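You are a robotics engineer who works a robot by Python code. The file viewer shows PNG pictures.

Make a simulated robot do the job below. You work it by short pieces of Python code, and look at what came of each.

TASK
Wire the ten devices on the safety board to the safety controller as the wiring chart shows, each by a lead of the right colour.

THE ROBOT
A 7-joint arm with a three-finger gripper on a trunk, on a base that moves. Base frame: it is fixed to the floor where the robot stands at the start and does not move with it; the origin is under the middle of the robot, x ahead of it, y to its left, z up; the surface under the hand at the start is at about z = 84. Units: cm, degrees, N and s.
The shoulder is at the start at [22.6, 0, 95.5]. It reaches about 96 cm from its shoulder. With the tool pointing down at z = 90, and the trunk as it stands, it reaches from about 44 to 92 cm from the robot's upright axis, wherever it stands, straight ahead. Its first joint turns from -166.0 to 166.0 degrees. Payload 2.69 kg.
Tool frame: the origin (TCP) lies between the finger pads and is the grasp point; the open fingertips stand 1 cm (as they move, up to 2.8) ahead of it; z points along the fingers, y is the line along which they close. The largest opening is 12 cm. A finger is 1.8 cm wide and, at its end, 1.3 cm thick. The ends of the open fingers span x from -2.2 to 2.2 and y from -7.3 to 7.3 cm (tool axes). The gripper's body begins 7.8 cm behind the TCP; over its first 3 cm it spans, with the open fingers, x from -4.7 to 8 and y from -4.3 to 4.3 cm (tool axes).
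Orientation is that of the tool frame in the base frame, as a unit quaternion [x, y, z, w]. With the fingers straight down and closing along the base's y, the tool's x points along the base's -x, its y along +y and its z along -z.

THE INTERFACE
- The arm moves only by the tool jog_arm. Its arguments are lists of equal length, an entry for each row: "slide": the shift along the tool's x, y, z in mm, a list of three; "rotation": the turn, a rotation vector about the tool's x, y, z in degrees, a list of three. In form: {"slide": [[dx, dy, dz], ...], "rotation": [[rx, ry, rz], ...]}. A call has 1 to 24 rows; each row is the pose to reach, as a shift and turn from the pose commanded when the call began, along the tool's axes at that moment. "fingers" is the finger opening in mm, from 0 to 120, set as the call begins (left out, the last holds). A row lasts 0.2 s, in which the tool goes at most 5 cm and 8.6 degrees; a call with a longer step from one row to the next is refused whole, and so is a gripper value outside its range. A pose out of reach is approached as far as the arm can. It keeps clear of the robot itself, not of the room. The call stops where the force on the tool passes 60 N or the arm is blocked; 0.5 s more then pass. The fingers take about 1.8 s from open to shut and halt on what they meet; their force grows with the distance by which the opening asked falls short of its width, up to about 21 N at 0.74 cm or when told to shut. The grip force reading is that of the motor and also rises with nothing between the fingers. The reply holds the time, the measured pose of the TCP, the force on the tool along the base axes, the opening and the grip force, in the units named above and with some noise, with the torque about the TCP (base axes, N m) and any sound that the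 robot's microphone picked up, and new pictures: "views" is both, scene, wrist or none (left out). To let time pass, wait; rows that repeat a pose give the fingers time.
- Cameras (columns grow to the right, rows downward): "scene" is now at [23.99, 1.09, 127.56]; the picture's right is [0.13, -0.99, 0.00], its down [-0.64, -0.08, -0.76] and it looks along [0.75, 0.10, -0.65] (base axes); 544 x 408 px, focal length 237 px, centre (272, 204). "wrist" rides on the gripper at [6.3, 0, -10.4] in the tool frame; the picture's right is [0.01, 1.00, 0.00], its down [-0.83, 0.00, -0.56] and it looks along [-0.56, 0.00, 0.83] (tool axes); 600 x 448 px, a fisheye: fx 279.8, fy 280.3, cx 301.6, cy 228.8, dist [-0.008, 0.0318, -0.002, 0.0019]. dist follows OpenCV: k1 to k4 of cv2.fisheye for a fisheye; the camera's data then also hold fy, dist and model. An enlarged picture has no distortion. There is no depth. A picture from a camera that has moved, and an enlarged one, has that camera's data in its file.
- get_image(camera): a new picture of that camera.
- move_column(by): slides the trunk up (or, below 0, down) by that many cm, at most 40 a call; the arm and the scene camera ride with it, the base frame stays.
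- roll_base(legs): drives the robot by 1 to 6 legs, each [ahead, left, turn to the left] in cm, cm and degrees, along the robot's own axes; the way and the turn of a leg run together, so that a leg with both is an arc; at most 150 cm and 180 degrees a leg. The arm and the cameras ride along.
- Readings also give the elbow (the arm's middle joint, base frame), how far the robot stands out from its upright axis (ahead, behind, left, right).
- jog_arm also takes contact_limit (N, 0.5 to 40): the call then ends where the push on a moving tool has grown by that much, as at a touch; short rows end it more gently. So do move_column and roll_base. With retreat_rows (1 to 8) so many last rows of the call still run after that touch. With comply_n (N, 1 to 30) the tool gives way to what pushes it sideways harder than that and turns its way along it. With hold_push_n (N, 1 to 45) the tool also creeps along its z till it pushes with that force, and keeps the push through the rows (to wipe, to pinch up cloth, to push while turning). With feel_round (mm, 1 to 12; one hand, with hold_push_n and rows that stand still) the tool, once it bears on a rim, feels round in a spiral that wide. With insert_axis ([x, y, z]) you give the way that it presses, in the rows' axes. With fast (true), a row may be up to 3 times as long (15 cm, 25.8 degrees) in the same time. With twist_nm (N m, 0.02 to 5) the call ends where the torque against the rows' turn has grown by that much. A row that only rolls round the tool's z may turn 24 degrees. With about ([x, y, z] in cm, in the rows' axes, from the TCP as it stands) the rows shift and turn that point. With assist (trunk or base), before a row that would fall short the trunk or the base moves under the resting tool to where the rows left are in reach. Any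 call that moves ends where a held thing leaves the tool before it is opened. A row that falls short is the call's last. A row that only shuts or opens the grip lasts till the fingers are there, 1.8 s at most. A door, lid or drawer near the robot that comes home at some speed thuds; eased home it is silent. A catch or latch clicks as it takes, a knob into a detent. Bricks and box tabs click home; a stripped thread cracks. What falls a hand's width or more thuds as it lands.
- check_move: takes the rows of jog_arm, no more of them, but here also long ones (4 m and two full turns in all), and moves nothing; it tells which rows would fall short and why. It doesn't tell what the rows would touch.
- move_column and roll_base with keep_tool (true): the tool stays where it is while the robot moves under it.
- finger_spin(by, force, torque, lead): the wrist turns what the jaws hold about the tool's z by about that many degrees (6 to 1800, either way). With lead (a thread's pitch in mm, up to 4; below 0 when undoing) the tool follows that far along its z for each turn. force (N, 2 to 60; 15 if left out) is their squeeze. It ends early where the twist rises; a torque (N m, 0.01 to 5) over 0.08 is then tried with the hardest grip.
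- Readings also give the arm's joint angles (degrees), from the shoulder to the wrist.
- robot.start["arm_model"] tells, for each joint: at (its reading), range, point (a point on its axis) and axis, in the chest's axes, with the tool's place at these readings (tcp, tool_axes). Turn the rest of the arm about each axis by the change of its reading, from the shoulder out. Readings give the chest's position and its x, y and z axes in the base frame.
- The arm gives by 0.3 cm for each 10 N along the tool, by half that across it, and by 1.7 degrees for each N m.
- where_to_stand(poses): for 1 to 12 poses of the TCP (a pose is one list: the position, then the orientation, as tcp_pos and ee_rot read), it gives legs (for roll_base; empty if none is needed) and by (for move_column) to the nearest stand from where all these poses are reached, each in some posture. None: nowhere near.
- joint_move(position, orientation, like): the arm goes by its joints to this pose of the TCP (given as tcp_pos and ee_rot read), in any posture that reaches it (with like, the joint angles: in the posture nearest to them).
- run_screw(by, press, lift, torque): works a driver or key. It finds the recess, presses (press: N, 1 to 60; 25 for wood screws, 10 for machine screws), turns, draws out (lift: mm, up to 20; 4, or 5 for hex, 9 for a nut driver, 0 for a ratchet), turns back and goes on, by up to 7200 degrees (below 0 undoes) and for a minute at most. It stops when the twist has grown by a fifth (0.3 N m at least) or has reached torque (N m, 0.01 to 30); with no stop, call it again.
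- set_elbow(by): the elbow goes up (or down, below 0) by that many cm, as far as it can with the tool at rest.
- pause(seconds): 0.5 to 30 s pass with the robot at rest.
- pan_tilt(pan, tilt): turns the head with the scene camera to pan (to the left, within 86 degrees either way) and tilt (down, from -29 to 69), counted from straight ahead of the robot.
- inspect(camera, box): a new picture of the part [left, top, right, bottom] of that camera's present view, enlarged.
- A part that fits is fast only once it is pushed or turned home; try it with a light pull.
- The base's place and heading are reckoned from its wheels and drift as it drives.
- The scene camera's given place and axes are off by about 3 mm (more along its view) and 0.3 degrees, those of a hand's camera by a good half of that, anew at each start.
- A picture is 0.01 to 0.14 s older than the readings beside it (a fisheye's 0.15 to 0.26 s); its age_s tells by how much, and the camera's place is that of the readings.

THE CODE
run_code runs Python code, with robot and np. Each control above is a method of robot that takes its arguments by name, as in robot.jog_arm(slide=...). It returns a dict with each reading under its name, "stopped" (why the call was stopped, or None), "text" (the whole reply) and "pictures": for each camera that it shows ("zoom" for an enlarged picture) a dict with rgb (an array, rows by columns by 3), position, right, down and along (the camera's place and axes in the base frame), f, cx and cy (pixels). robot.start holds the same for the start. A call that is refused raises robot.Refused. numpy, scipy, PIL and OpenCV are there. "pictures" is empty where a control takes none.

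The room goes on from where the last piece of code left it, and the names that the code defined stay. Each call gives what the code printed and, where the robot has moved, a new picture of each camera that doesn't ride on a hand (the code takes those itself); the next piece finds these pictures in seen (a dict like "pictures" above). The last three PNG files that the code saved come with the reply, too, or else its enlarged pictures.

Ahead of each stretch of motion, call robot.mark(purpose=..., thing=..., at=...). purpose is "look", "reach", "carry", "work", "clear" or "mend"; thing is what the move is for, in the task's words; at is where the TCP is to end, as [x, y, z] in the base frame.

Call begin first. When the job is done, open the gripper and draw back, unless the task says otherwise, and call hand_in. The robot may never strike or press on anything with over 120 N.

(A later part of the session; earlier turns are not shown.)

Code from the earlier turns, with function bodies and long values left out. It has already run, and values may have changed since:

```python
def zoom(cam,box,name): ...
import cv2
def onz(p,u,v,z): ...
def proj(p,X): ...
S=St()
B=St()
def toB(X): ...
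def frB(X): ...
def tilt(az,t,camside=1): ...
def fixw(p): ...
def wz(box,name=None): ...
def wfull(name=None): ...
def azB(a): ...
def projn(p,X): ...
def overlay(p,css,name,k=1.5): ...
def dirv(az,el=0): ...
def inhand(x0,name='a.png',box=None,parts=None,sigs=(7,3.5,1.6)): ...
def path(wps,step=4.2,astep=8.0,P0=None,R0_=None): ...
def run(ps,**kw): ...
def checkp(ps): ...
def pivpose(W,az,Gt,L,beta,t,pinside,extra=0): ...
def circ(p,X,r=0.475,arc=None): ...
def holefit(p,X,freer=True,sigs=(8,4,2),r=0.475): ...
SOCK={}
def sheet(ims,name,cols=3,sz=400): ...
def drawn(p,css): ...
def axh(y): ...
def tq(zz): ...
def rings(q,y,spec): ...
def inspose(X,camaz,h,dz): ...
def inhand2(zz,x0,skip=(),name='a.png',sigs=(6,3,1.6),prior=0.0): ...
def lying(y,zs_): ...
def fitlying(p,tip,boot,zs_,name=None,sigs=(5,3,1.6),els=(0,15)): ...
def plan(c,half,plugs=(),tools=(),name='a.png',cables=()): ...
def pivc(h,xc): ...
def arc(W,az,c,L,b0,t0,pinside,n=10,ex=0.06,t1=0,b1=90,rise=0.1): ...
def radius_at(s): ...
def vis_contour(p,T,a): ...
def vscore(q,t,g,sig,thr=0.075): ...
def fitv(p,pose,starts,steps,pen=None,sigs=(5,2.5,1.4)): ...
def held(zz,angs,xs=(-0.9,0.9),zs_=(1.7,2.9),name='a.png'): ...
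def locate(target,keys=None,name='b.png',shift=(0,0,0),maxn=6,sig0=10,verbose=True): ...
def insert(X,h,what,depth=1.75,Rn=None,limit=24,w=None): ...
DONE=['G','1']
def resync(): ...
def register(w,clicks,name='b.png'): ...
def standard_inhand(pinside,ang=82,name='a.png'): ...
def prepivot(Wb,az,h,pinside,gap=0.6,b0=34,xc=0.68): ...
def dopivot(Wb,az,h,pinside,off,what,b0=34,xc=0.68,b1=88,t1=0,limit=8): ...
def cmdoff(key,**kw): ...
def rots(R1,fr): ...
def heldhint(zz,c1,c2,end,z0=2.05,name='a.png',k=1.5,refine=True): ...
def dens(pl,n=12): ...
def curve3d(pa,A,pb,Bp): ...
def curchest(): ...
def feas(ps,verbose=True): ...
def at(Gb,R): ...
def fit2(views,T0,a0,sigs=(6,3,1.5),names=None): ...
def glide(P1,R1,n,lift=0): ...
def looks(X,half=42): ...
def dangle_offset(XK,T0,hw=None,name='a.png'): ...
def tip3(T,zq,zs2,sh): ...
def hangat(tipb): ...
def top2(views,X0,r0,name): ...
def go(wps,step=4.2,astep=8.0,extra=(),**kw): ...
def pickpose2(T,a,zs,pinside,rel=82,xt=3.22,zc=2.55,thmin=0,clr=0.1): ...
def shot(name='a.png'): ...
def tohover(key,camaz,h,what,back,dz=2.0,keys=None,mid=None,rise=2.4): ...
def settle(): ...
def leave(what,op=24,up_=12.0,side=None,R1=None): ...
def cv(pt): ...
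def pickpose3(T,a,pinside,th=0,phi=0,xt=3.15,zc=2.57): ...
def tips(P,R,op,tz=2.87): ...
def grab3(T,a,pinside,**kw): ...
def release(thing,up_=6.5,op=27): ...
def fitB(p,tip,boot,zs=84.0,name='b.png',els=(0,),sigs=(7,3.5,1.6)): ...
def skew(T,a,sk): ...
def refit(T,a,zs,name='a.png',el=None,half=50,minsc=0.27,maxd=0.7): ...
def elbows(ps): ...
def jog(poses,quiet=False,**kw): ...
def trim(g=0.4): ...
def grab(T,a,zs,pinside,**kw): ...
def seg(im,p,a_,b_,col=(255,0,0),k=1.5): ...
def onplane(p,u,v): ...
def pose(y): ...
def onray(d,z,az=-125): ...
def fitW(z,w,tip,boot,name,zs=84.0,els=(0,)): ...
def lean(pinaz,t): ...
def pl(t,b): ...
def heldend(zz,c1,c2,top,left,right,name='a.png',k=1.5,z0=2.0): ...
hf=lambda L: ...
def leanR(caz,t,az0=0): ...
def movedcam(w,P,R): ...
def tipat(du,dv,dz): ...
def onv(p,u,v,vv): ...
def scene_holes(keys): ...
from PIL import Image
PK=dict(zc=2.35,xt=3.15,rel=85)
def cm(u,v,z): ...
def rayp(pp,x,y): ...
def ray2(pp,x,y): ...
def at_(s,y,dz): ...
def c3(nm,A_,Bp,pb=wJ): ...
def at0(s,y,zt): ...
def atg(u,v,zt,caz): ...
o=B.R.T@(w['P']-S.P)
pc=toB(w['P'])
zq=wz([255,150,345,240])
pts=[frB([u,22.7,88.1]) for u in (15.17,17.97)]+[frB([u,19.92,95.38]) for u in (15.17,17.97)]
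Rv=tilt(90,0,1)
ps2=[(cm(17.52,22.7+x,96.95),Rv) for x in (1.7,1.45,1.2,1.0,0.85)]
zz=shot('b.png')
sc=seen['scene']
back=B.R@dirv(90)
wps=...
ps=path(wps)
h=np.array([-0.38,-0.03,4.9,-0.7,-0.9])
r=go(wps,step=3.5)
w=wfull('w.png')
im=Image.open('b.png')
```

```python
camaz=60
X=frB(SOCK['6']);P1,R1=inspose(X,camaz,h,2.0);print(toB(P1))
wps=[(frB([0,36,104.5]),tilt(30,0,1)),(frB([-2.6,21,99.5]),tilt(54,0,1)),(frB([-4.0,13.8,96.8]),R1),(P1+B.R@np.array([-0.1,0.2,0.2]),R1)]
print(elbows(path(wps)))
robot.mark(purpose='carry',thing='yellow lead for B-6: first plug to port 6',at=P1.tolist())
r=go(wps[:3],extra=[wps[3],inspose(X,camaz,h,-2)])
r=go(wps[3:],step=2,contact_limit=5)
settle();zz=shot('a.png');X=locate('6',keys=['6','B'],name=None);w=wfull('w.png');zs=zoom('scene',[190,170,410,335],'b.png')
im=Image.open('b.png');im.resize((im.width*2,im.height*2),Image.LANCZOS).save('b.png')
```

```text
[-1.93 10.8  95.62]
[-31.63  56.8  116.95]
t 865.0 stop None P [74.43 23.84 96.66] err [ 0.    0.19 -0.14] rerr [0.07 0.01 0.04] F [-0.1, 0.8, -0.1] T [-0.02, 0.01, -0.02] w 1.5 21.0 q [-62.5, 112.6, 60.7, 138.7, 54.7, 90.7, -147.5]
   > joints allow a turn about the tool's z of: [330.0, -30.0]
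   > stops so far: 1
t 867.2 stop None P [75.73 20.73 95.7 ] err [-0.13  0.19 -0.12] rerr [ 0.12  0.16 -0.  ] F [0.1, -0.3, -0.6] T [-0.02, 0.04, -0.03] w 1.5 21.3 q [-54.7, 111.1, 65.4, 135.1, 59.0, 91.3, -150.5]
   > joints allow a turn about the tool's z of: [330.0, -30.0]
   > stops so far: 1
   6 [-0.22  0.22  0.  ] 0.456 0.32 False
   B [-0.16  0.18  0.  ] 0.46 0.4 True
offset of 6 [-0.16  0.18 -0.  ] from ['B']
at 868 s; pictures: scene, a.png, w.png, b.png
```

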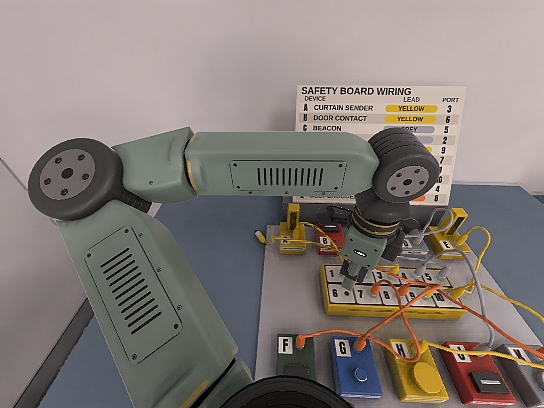

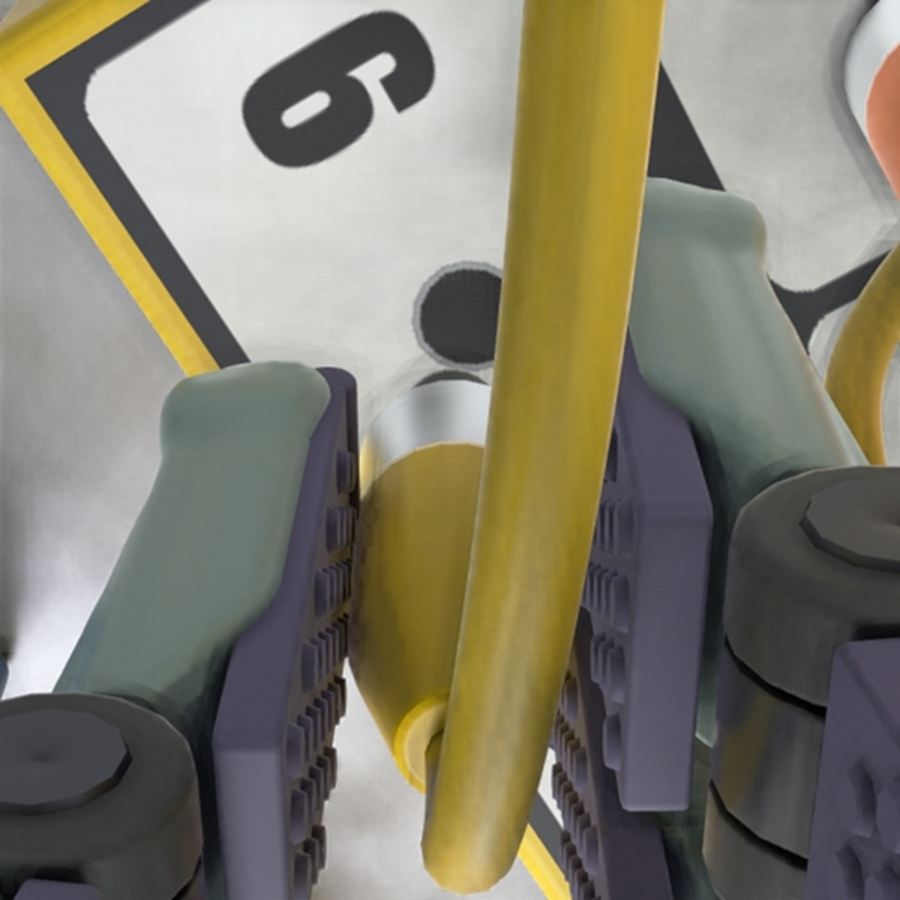

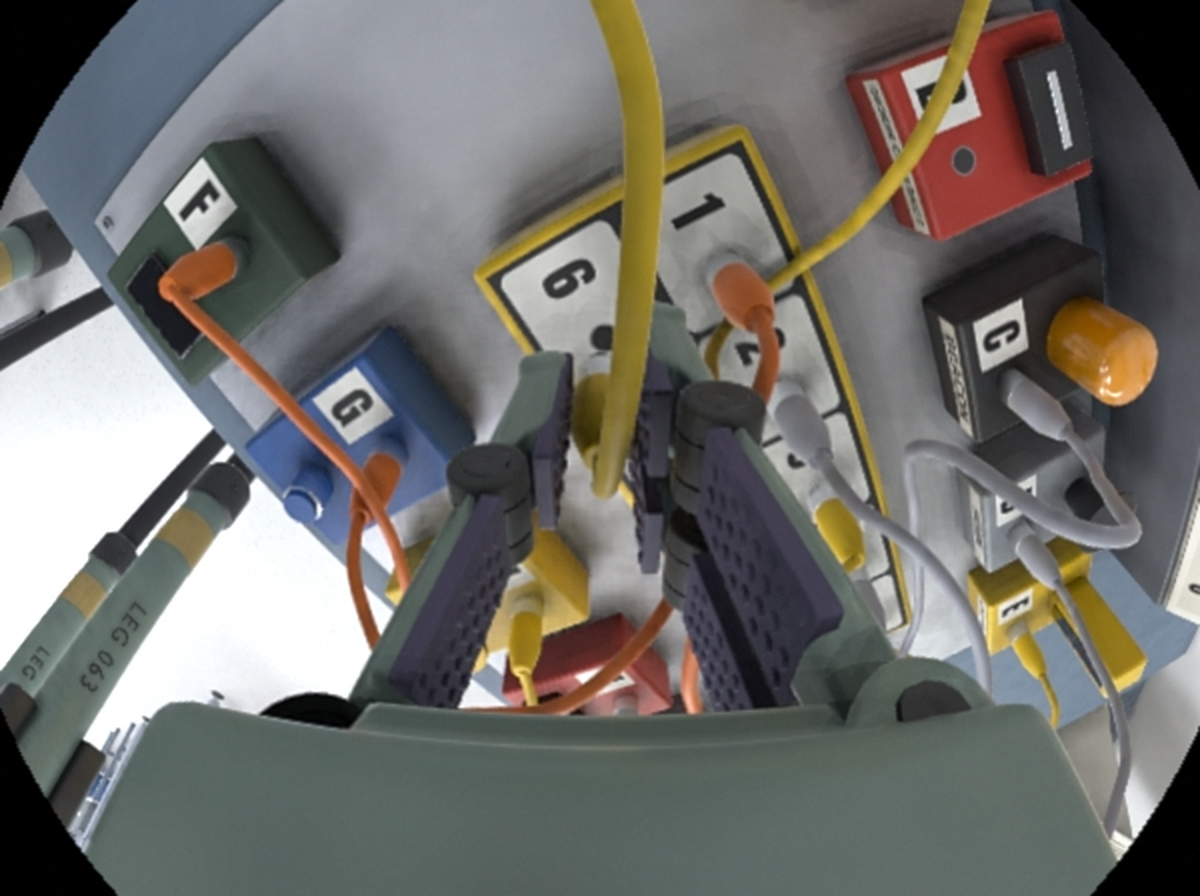

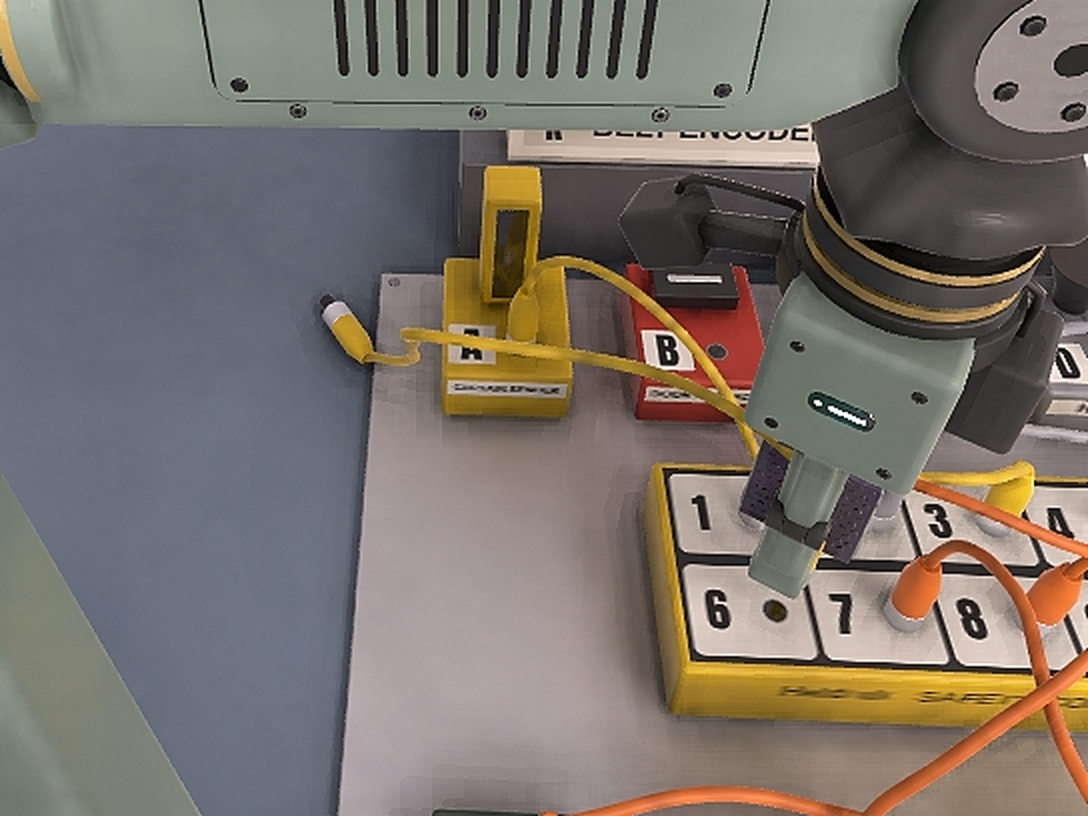

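```python
X=frB(SOCK['6']+[-0.22,0.22,0])
Image.fromarray(drawn(zz,[circ(zz,X,0.46)])).save('a.png')
print(proj(zz,X)*1.5)
assert np.linalg.norm(proj(zz,X)*1.5-[469,316])<9
r,snap=insert(X,h,'yellow lead: first plug into port 6',Rn=inspose(X,camaz,h,0)[1],depth=2.0,limit=27)
settle();zz=shot('a.png');w=wfull('w.png');zs=zoom('scene',[230,190,410,325],'b.png')
im=Image.open('b.png');im.resize((im.width*2,im.height*2),Image.LANCZOS).save('b.png')
```

```text
[468.91 317.13]
hole minus tip [ 0.16 -0.08 -2.17]
t 870.4 stop None P [75.71 20.49 92.5 ] err [-0.3   0.05  0.84] rerr [-0.14 -0.09  0.04] F [-0.7, 1.7, 21.8] T [-0.01, 0.07, 0.0] w 1.5 20.9 q [-53.9, 109.4, 70.4, 137.5, 63.8, 88.3, -151.8]
   > joints allow a turn about the tool's z of: [330.0, -20.0]
   > heard: snap
   > stops so far: 1
depth 1.16 SNAP
at 871 s; pictures: scene, a.png, w.png, b.png
```

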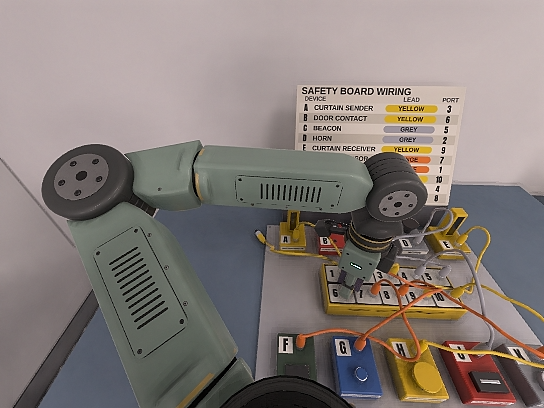

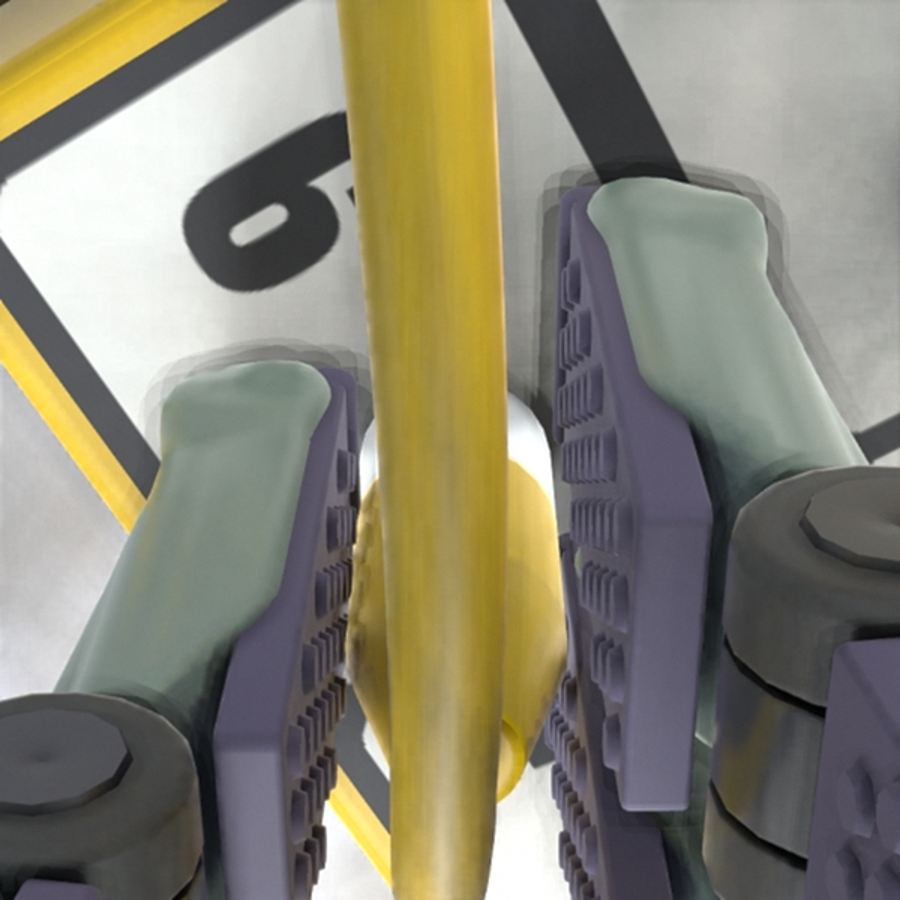

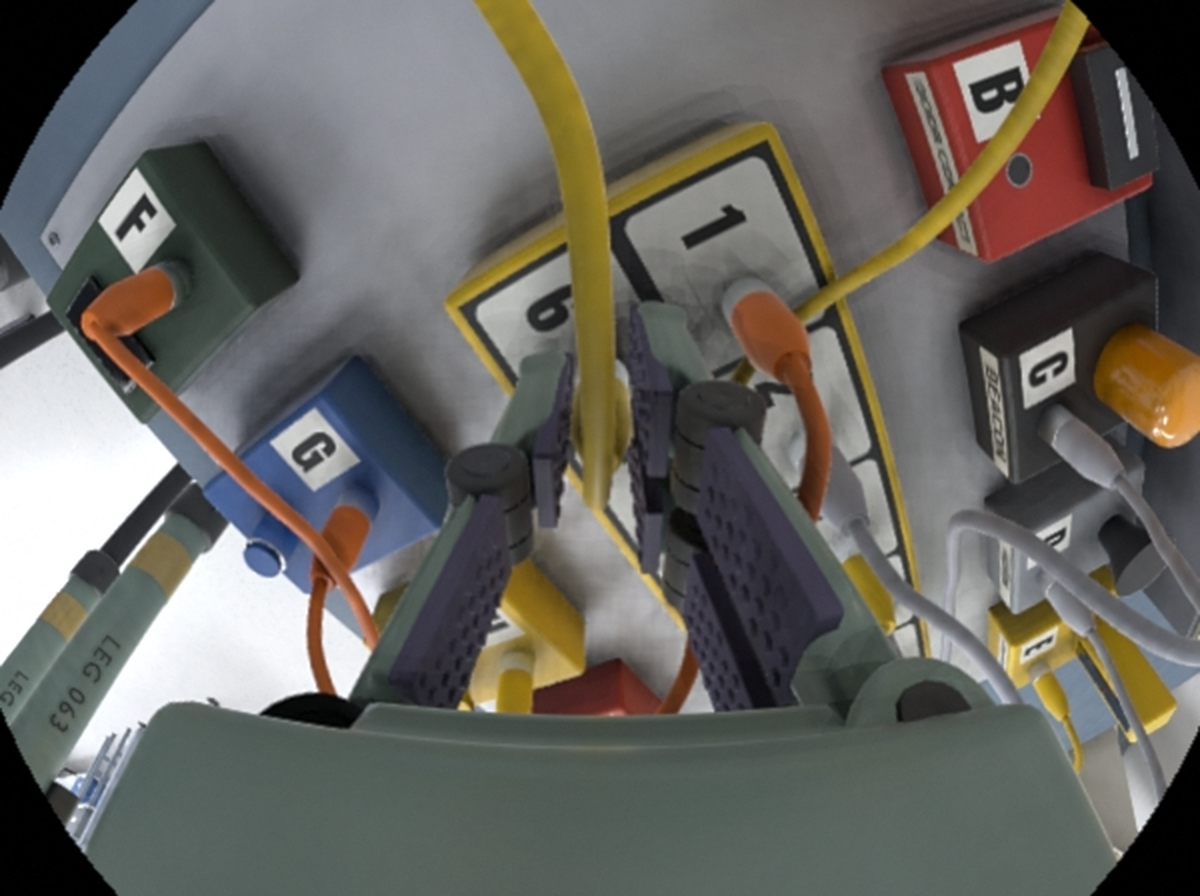

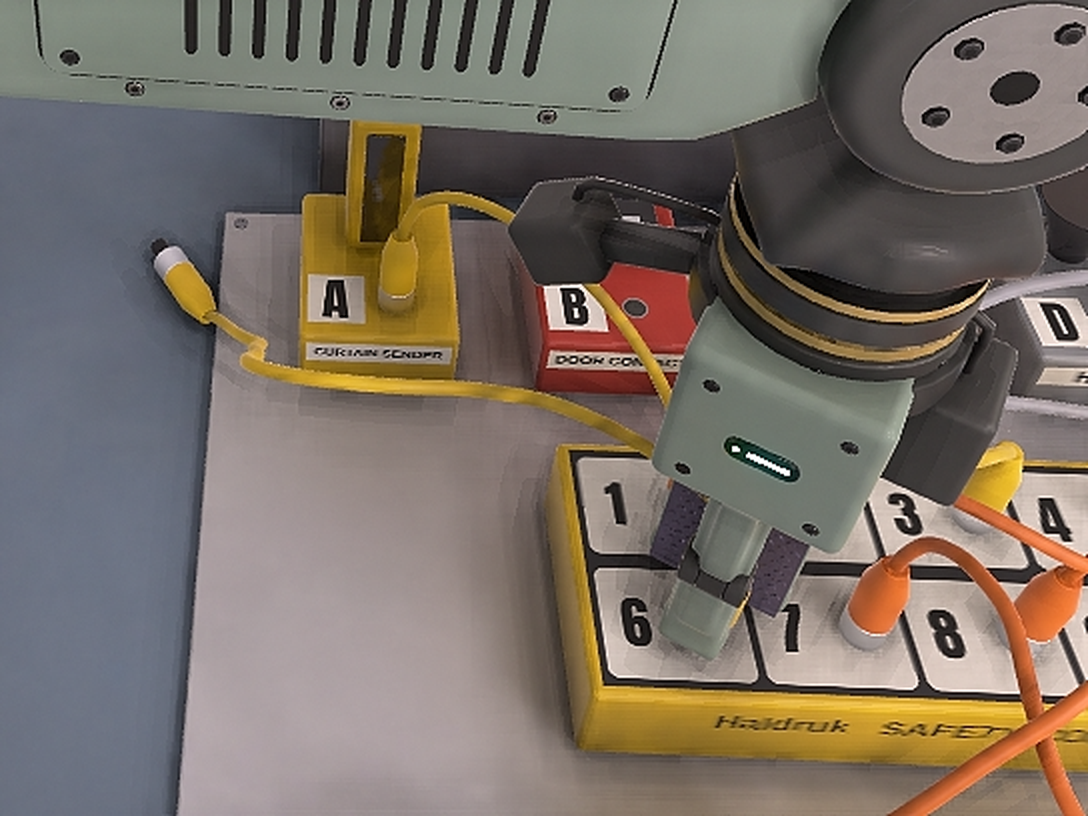

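```python
DONE.append('6')
release('yellow plug in port 6',11,21)
r=jog([(S.P+B.R@np.array(d),S.R) for d in ([0,0,1.5],[0,0,4],[-0.4,0,7],[-0.4,0.6,10.5])],contact_limit=5)
settle();wL=wfull('w.png');zsL=zoom('scene',[230,190,410,325],'b.png')
im=Image.open('b.png');im.resize((im.width*2,im.height*2),Image.LANCZOS).save('b.png')
zy=zoom('scene',[243,221,283,251],'a.png')
```

```text
t 876.7 stop None P [ 75.49  21.04 102.92] err [-0.23 -0.06 -0.11] rerr [-0.04 -0.04  0.04] F [-0.9, -0.1, 0.5] T [0.03, -0.02, -0.04] w 2.09 0.1 q [-55.7, 114.7, 55.8, 128.2, 50.5, 98.3, -148.4]
   > joints allow a turn about the tool's z of: [330.0, -30.0]
   > stops so far: 1
at 877 s; pictures: scene, w.png, b.png, a.png
```

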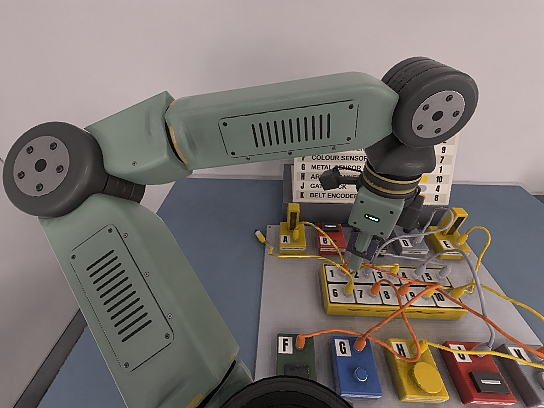

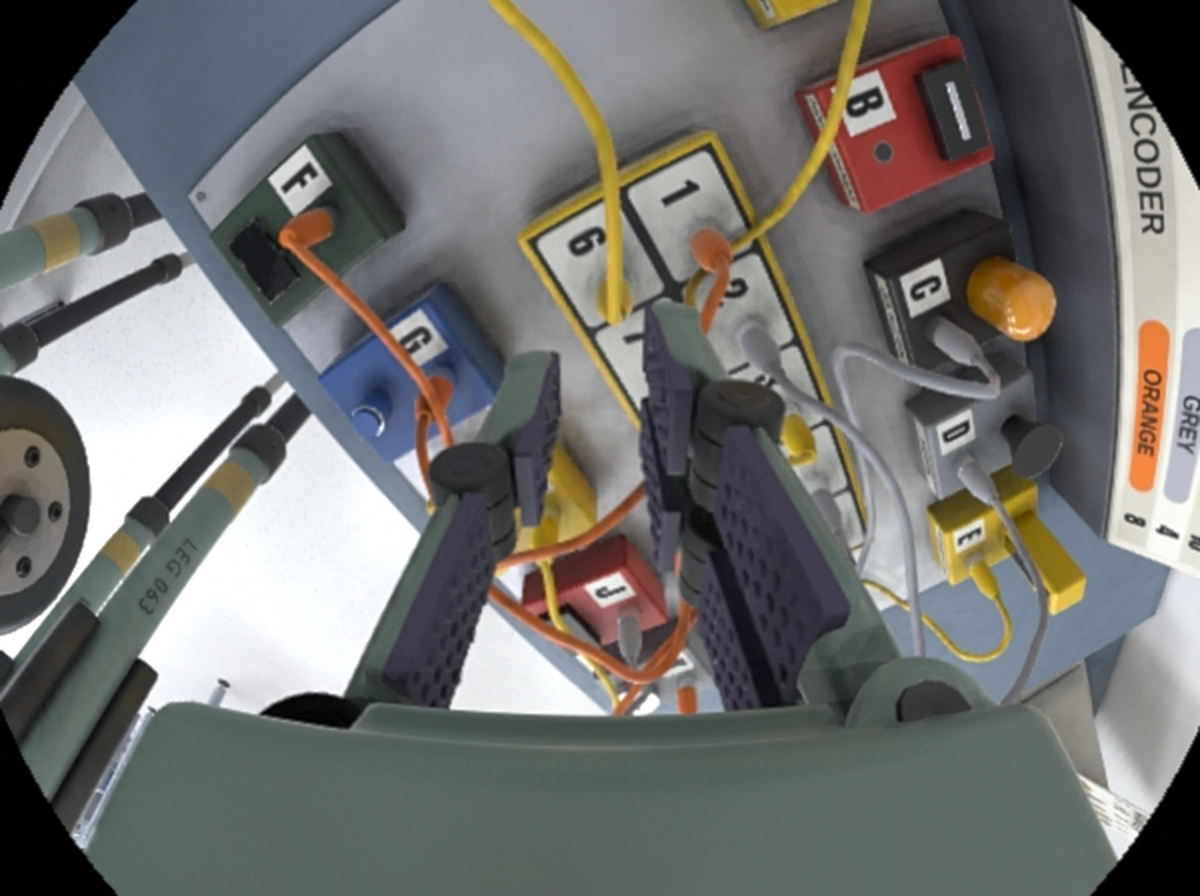

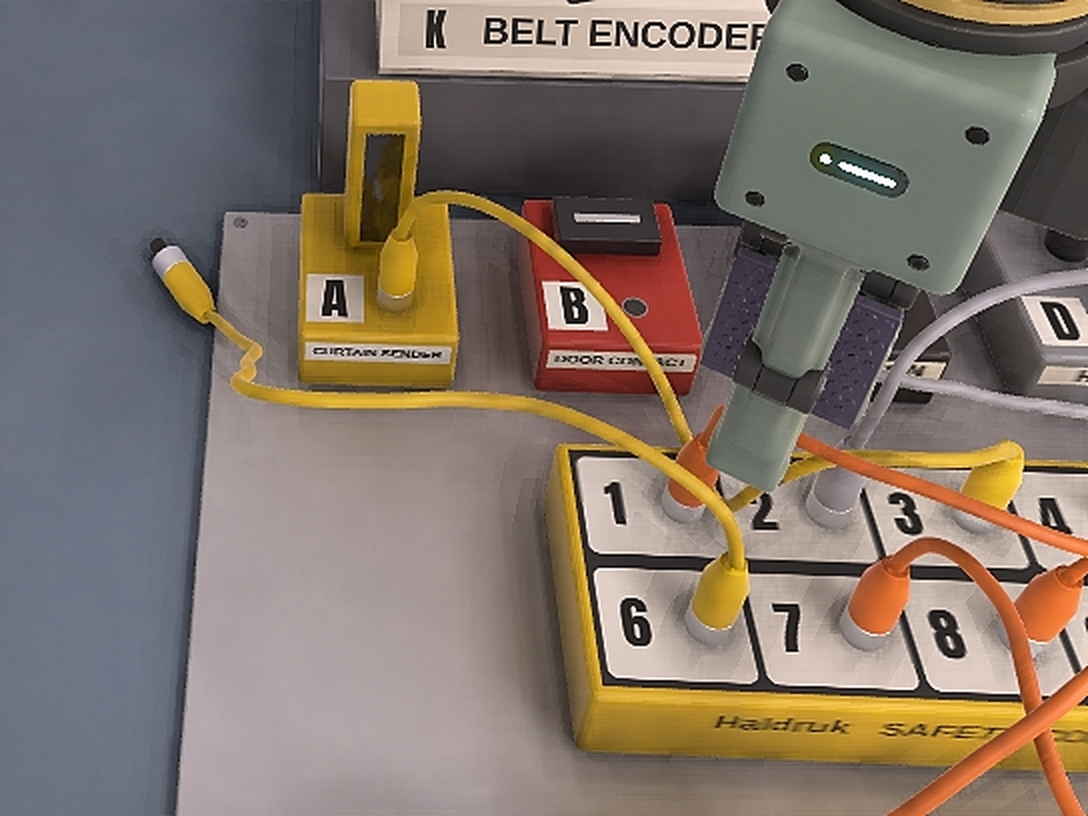

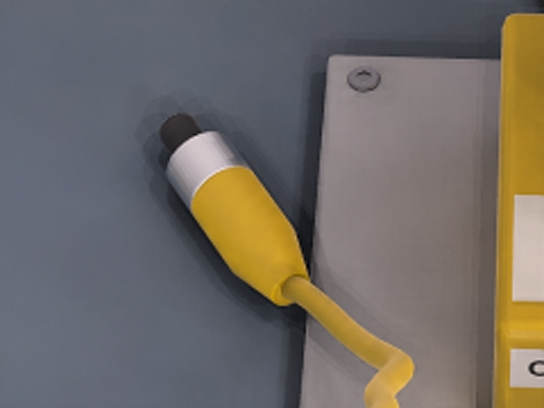

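```python
T,a=fitlying(zy,(176,130),(290,289),84.0,'a.png',sigs=(5,3,2,1.6),els=(0,8,16))[:2]
P,R=pickpose2(T,a,84.0,1,**PK);print(toB(P),azB(R[:,0]))
for x,y in ((-2.2,1.05),(-2.2,2.35),(-0.4,2.35),(2.2,2.35),(-0.9,-1.05)): print((x,y),toB(P+R@np.array([x,y,2.87])))
```

```text
tip [18.5  31.25 84.75] boot [14.18 28.53 84.75] az 32.2 el 0.0 score 0.362
pick: tilt 5.0 finger clearance 0.1 tip in tool [ 3.15 -0.    2.61]
[15.65 29.46 87.08] 32.197245425836726
(-2.2, 1.05) [14.57 27.53 84.03]
(-2.2, 2.35) [15.26 26.43 84.03]
(-0.4, 2.35) [16.78 27.39 84.19]
(2.2, 2.35) [18.97 28.77 84.41]
(-0.9, -1.05) [14.54 30.   84.14]
at 877 s; pictures: a.png
```

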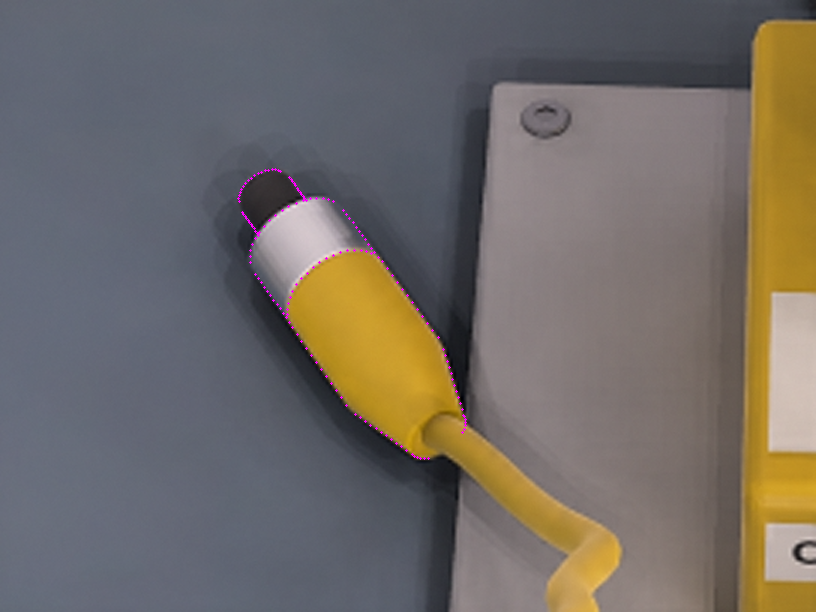

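```python
ah=np.array([a[0],a[1],0]);ah/=np.linalg.norm(ah)
R0=tilt(azB(a),0,1);G=T-3.15*ah;Ph=np.array([G[0],G[1],90.3])
wps=[(frB([4,22,103]),tilt(50,0,1)),(frB([13.2,29.6,98]),tilt(35,0,1)),(Ph+[0,0,2.5],R0),(Ph,R0)]
robot.mark(purpose='reach',thing='yellow lead for B-6: second plug',at=(Ph-[0,0,2.8]).tolist())
r=go(wps,extra=[(P,R)],fingers=21)
settle();w=wfull('w.png')
T,a=refit(T,a,84.0,el=0)
zs=zoom('scene',[225,160,345,250],'b.png')
```

```text
t 879.7 stop None P [96.49 35.89 90.06] err [-0.28  0.29 -0.24] rerr [-0.02  0.11  0.05] F [-0.8, -0.5, -0.9] T [0.03, 0.01, -0.01] w 2.09 0.0 q [-69.6, 100.3, 80.0, 111.2, 76.7, 95.4, -80.7]
   > joints allow a turn about the tool's z of: [250.0, -90.0]
   > stops so far: 1
refit tip [18.37 31.32 84.75] az 32.4 el 0 score 0.355 moved [-0.13  0.07  0.  ]
at 880 s; pictures: scene, w.png, a.png, b.png
```

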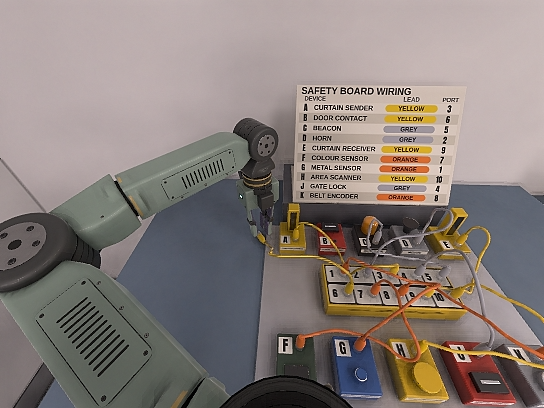

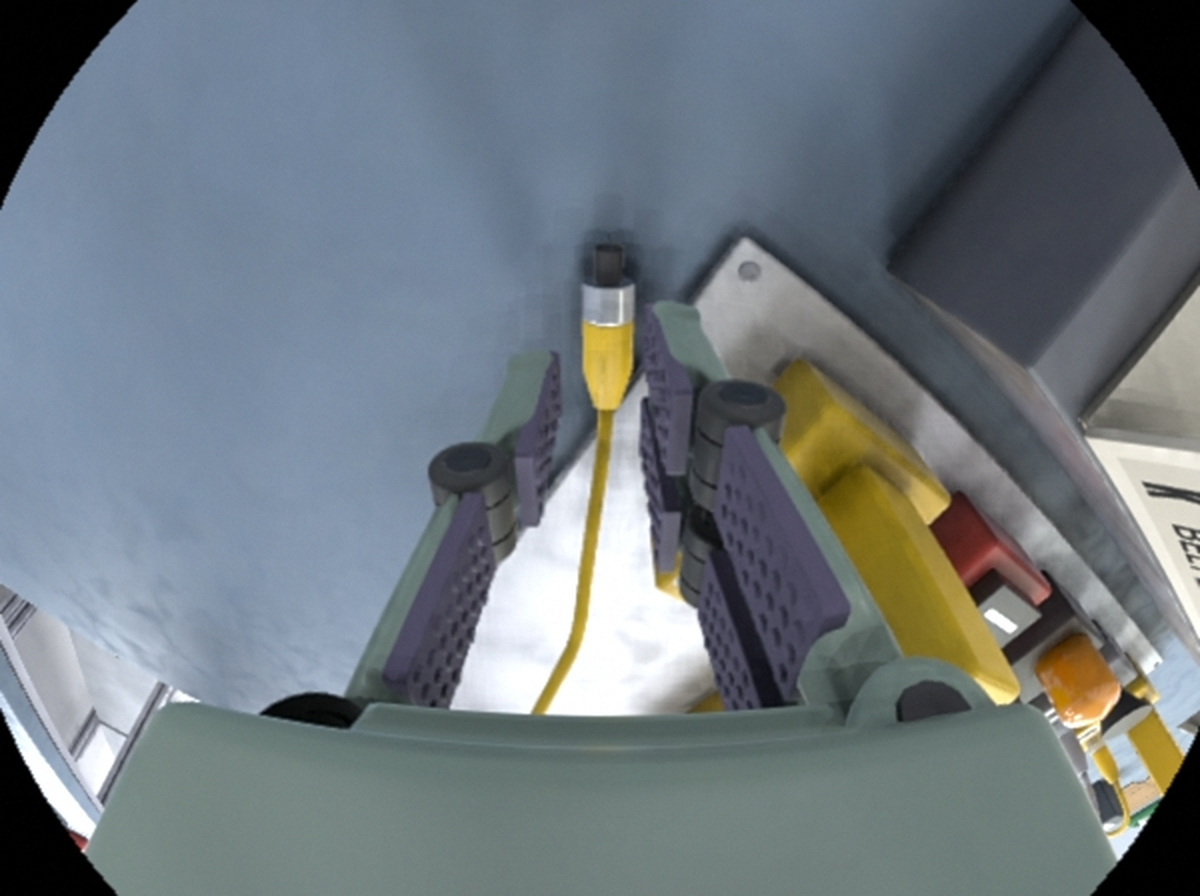

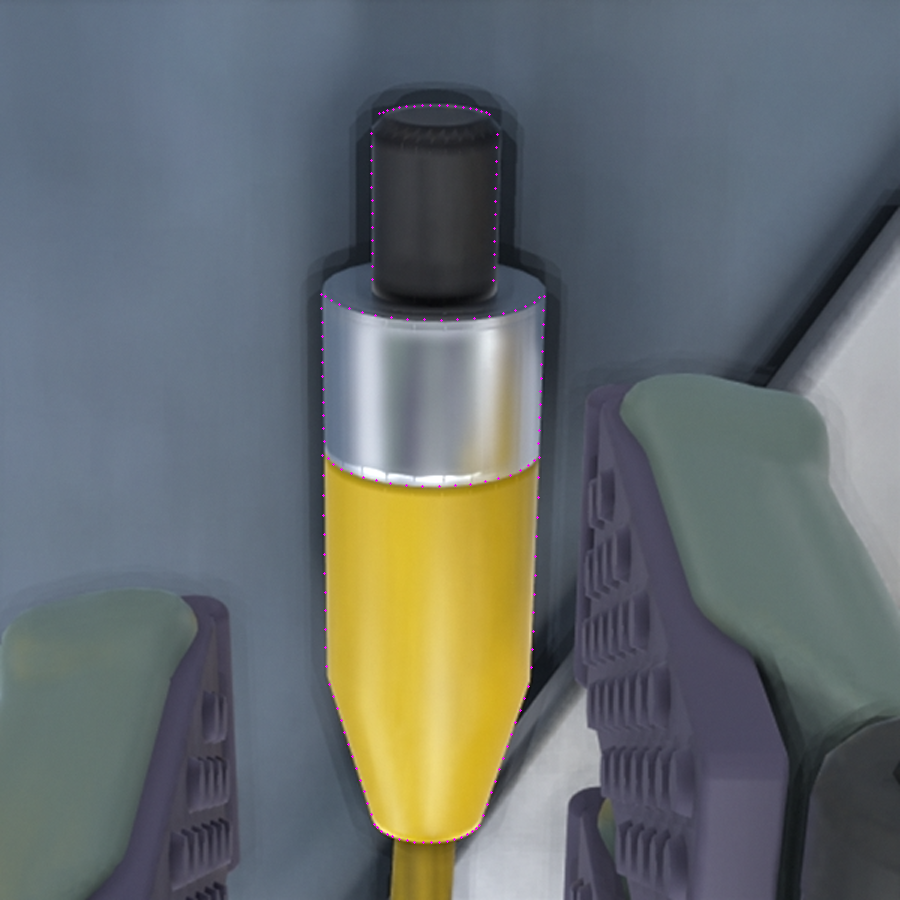

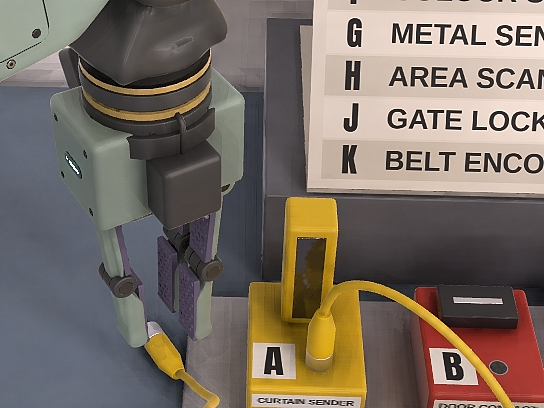

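```python
o=w['P']-S.P;print(B.R.T@o)
ah=np.array([a[0],a[1],0]);ah/=np.linalg.norm(ah);R0=tilt(azB(a),0,1)
def at1(y,zt):
    Q=T-3.15*ah+y*R0[:,1];Q[2]=zt+2.87;return (Q-0.8*o,R0)
ps=[at1(0,85.8),at1(0,84.9),at1(-0.3,84.7),at1(-1.2,84.68),at1(-2.2,84.68),at1(-3.05,84.68)]
r=jog(ps,contact_limit=4)
settle();w=wfull('w.png')
Tg=w['P']+w['R']@np.array([3.15,0.28,2.8]);ag=w['R'][:,0].copy();Tg[2]=84.75
T,a=refit(Tg,ag,84.0,el=0,name='a.png',minsc=0.2,maxd=1.2);print(w['R'].T@(T-w['P']))
P,R=pickpose2(T,a,84.0,1,**PK)
print([toB(P+R@np.array([x,y,2.87])) for x,y in ((-2.2,2.4),)])
```

```text
[-0.23  0.23 -0.19]
t 882.9 stop None P [95.4  38.31 87.43] err [-0.26  0.02 -0.27] rerr [-0.11 -0.02 -0.2 ] F [0.1, -0.4, 0.2] T [0.0, 0.0, 0.02] w 2.09 0.1 q [-74.1, 98.4, 82.0, 114.9, 78.9, 93.5, -79.3]
   > joints allow a turn about the tool's z of: [250.0, -90.0]
   > stops so far: 1
refit tip [16.88 33.52 84.75] az 32.8 el 0 score 0.306 moved [0.07 0.03 0.  ]
[3.22 0.29 2.77]
pick: tilt 5.0 finger clearance 0.1 tip in tool [3.15 0.   2.62]
[array([13.72, 28.63, 84.03])]
at 884 s; pictures: scene, w.png, a.png
```

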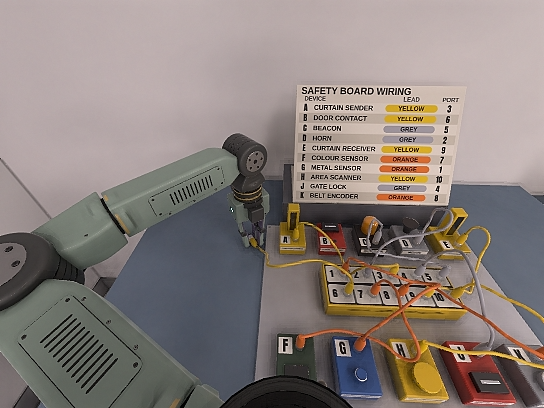

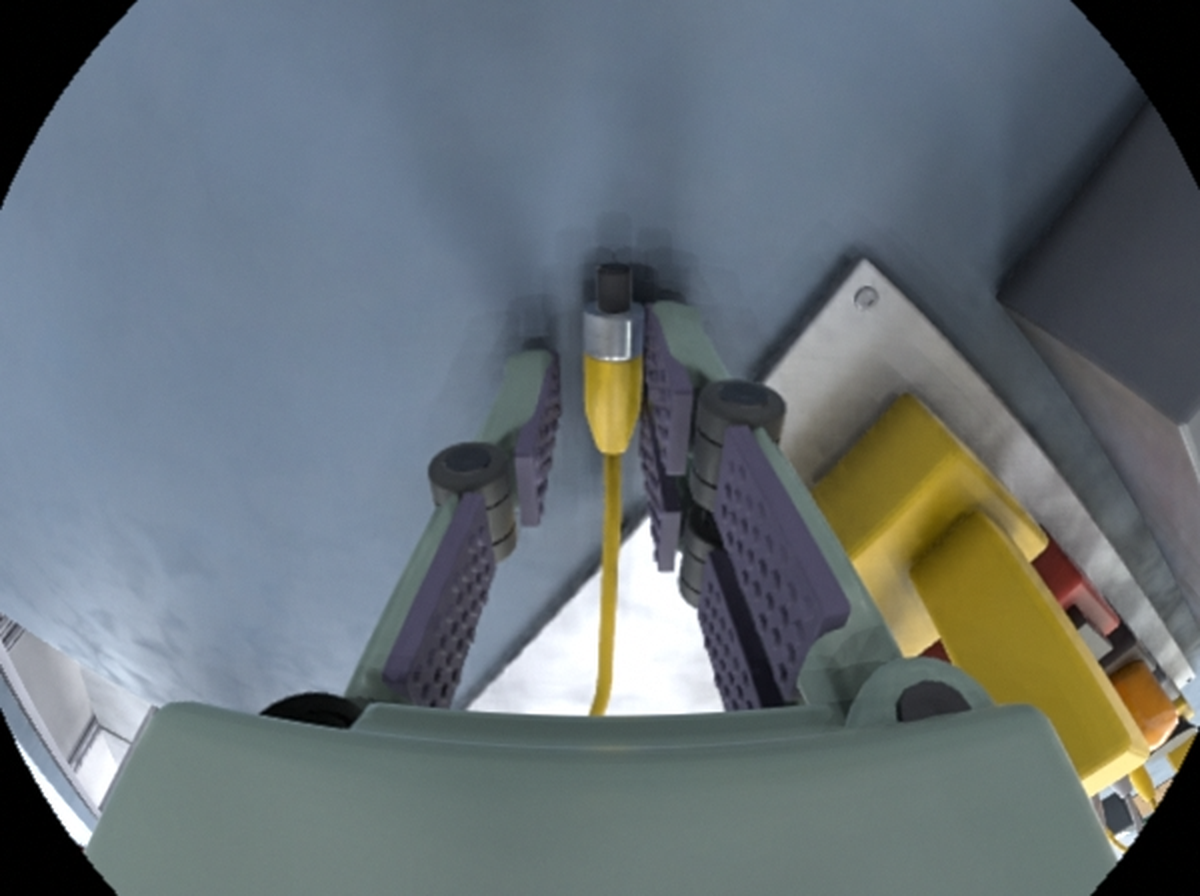

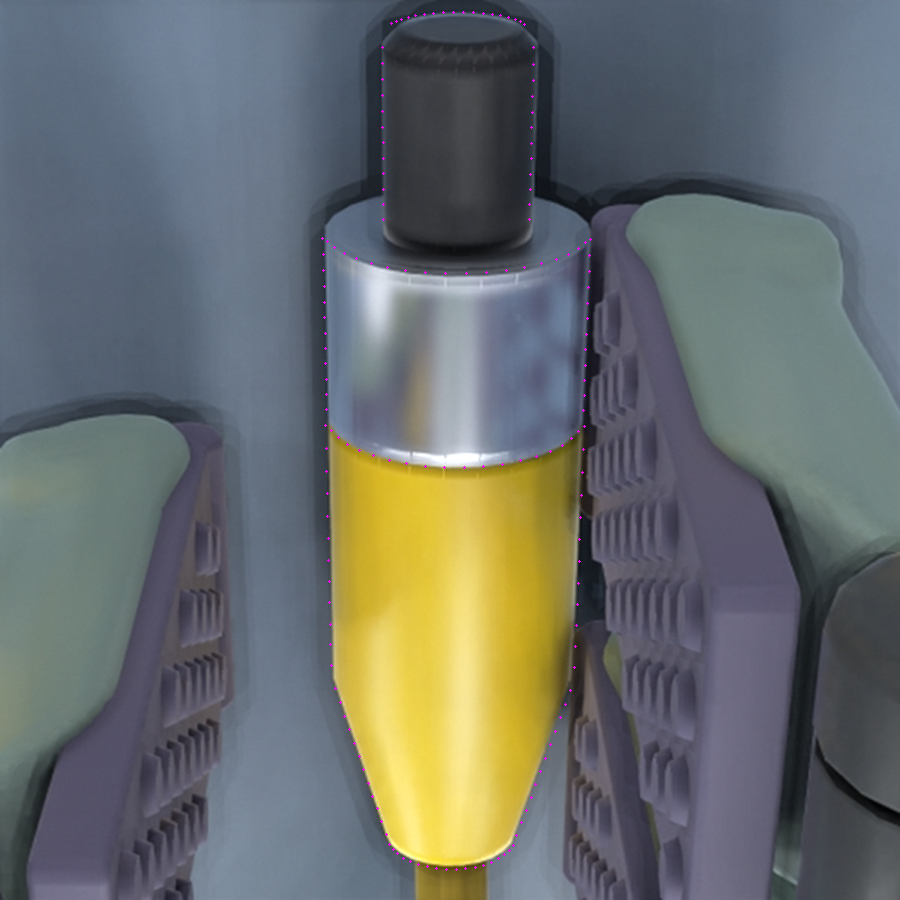

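```python
o=w['P']-S.P
Pc=P-0.2*R[:,1]-0.8*o
r=jog([(Pc+[0,0,0.25],R),(Pc,R)],contact_limit=4,quiet=True);print(r['stopped'])
r=jog([(S.P,R)],fingers=12)
assert r['finger_force']>3
settle();h,zz=standard_inhand(1,85)
Wb=[16.6,19.75,94.55];az=87
Pp,Rp=prepivot(Wb,az,h,1);print(toB(Pp))
wps=[(S.P+[0,0,3],S.R),(frB([15.2,29.5,96.5]),tilt(50,7,1)),(frB([16.3,24,100.8]),tilt(70,17,1)),(Pp+[0,0,3.0]+B.R@np.array([0,0.5,0]),Rp),(Pp+[0,0,1.6],Rp)]
ps=path(wps)
for P_,R_ in ps: print(toB(P_),toB(P_+R_@h[:3]),toB(P_+R_@np.array([-2.2,2,2.87])))
print(checkp(ps+[(Pp,Rp)]))
```

```text
None
t 885.2 stop None P [95.16 38.15 87.02] err [-0.36  0.01 -0.21] rerr [0.03 0.1  0.19] F [-0.4, -0.3, -0.8] T [0.0, -0.01, 0.0] w 1.49 5.6 q [-74.9, 99.2, 82.6, 119.0, 83.2, 91.4, -82.8]
   > mean force: [0.17, 0.08, -0.21]
   > joints allow a turn about the tool's z of: [250.0, -90.0]
   > stops so far: 1
held: tip [3.14 0.   2.57] angle [85.22 -0.09] G3 [0.15 0.01 2.32] score 0.92
[16.48 17.44 97.99]
[14.15 31.84 89.14] [16.97 33.65 86.85] [13.6  29.11 86.09]
[14.28 31.63 92.15] [16.87 33.56 89.69] [13.82 28.76 89.22]
[14.72 30.81 94.37] [16.96 32.87 91.68] [14.41 27.76 91.6 ]
[15.15 29.69 96.22] [17.02 31.82 93.32] [15.02 26.48 93.61]
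[15.46 28.31 98.02] [16.99 30.49 94.96] [15.61 24.98 95.57]
[15.83 26.46 99.73] [17.03 28.63 96.52] [16.3  23.05 97.44]
[ 16.22  24.45 100.73] [17.07 26.58 97.39] [17.01 21.   98.6 ]
[ 16.47  22.37 100.89] [17.05 24.34 97.39] [17.6  18.89 98.97]
[ 16.51  20.07 100.96] [16.83 21.83 97.32] [17.96 16.59 99.28]
[ 16.48  18.11 100.99] [16.58 19.62 97.23] [18.27 14.68 99.54]
[16.48 17.44 99.59] [16.56 18.93 95.82] [18.3  14.02 98.16]
every row is in reach
at 886 s; pictures: scene, a.png
```

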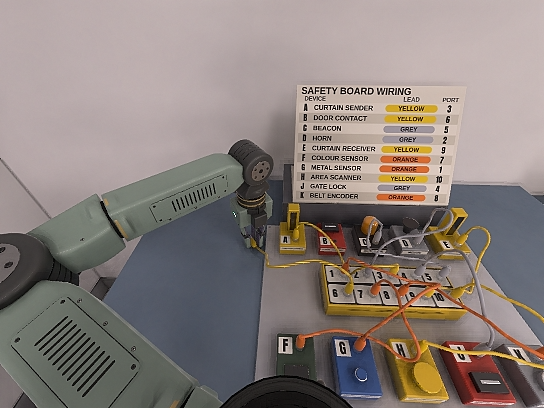

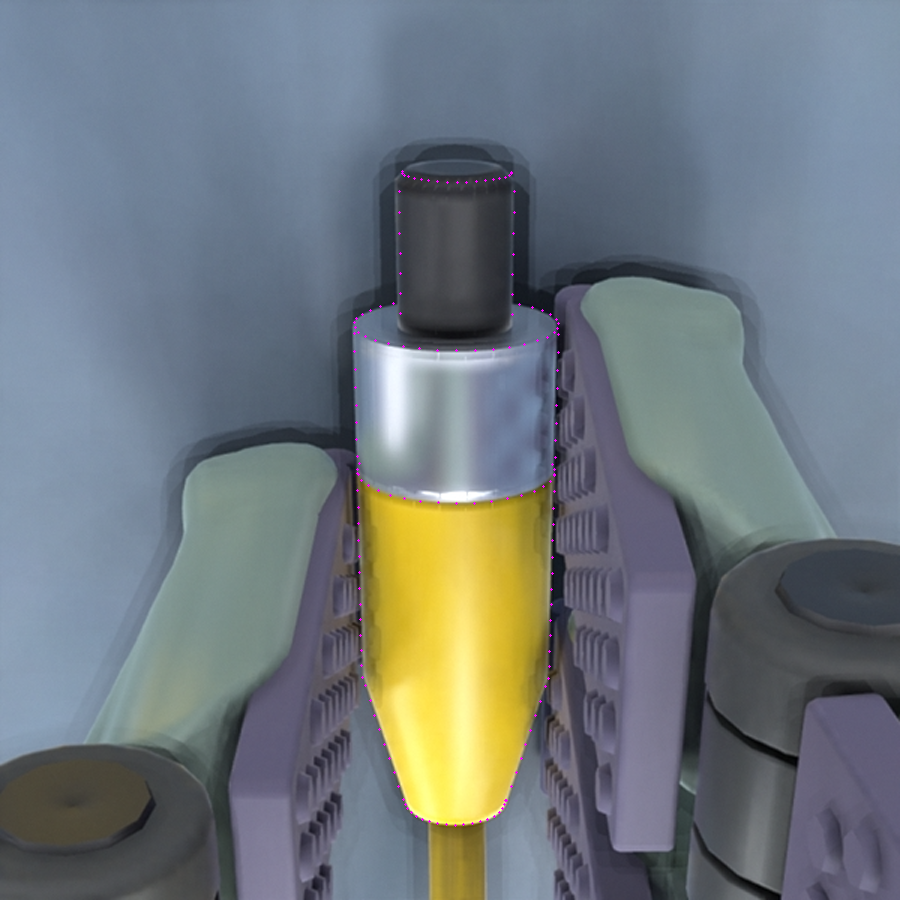

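```python
wps=[(S.P+[0,0,3],S.R),(frB([14.8,30.8,98.5]),tilt(48,9,1)),(frB([16.2,25,102.6]),tilt(68,20,1)),(Pp+[0,0,3.6]+B.R@np.array([0,0.8,0]),Rp),(Pp+[0,0,1.6],Rp)]
robot.mark(purpose='carry',thing="yellow lead for B-6: second plug to A's post, to stand it upright",at=Pp.tolist())
r=go(wps,extra=[(Pp,Rp)])
settle();w=wfull('w.png');h,zz=standard_inhand(1,85,name=None)
off=cmdoff('A',keys=['B'],name=None);print(B.R.T@(w['P']-S.P))
zq=wz([255,60,345,190]);im=zq['rgb'].copy()
pts=[frB([u,v,95.3]) for u in (15.17,17.97) for v in (19.92,22.7)]
for p_ in projn(zq,np.array(pts)): cv2.circle(im,(int(round(p_[0])),int(round(p_[1]))),2,(255,0,255),-1)
Image.fromarray(im).resize((900,900)).save('a.png')
zs=zoom('scene',[250,150,450,300],'b.png')
im=Image.open('b.png');im.resize((im.width*2,im.height*2),Image.LANCZOS).save('b.png')
```

```text
t 888.5 stop None P [95.26 23.64 99.31] err [ 0.03  0.08 -0.28] rerr [-0.04  0.17  0.13] F [0.1, 0.1, -0.5] T [-0.01, -0.01, -0.02] w 1.49 6.4 q [-66.2, 105.0, 75.2, 104.4, 50.5, 79.6, -134.1]
   > joints allow a turn about the tool's z of: [320.0, -50.0]
   > stops so far: 1
held: tip [ 3.1  -0.    2.67] angle [85.38 -0.1 ] G3 [0.11 0.   2.43] score 0.862
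   B [-0.14  0.08  0.  ] 0.464 0.4 True
offset of A [-0.14  0.08  0.  ] from ['B']
commanded offset [-0.1  -0.03  0.06]
[-0.04  0.12 -0.06]
at 889 s; pictures: scene, w.png, a.png, b.png
```

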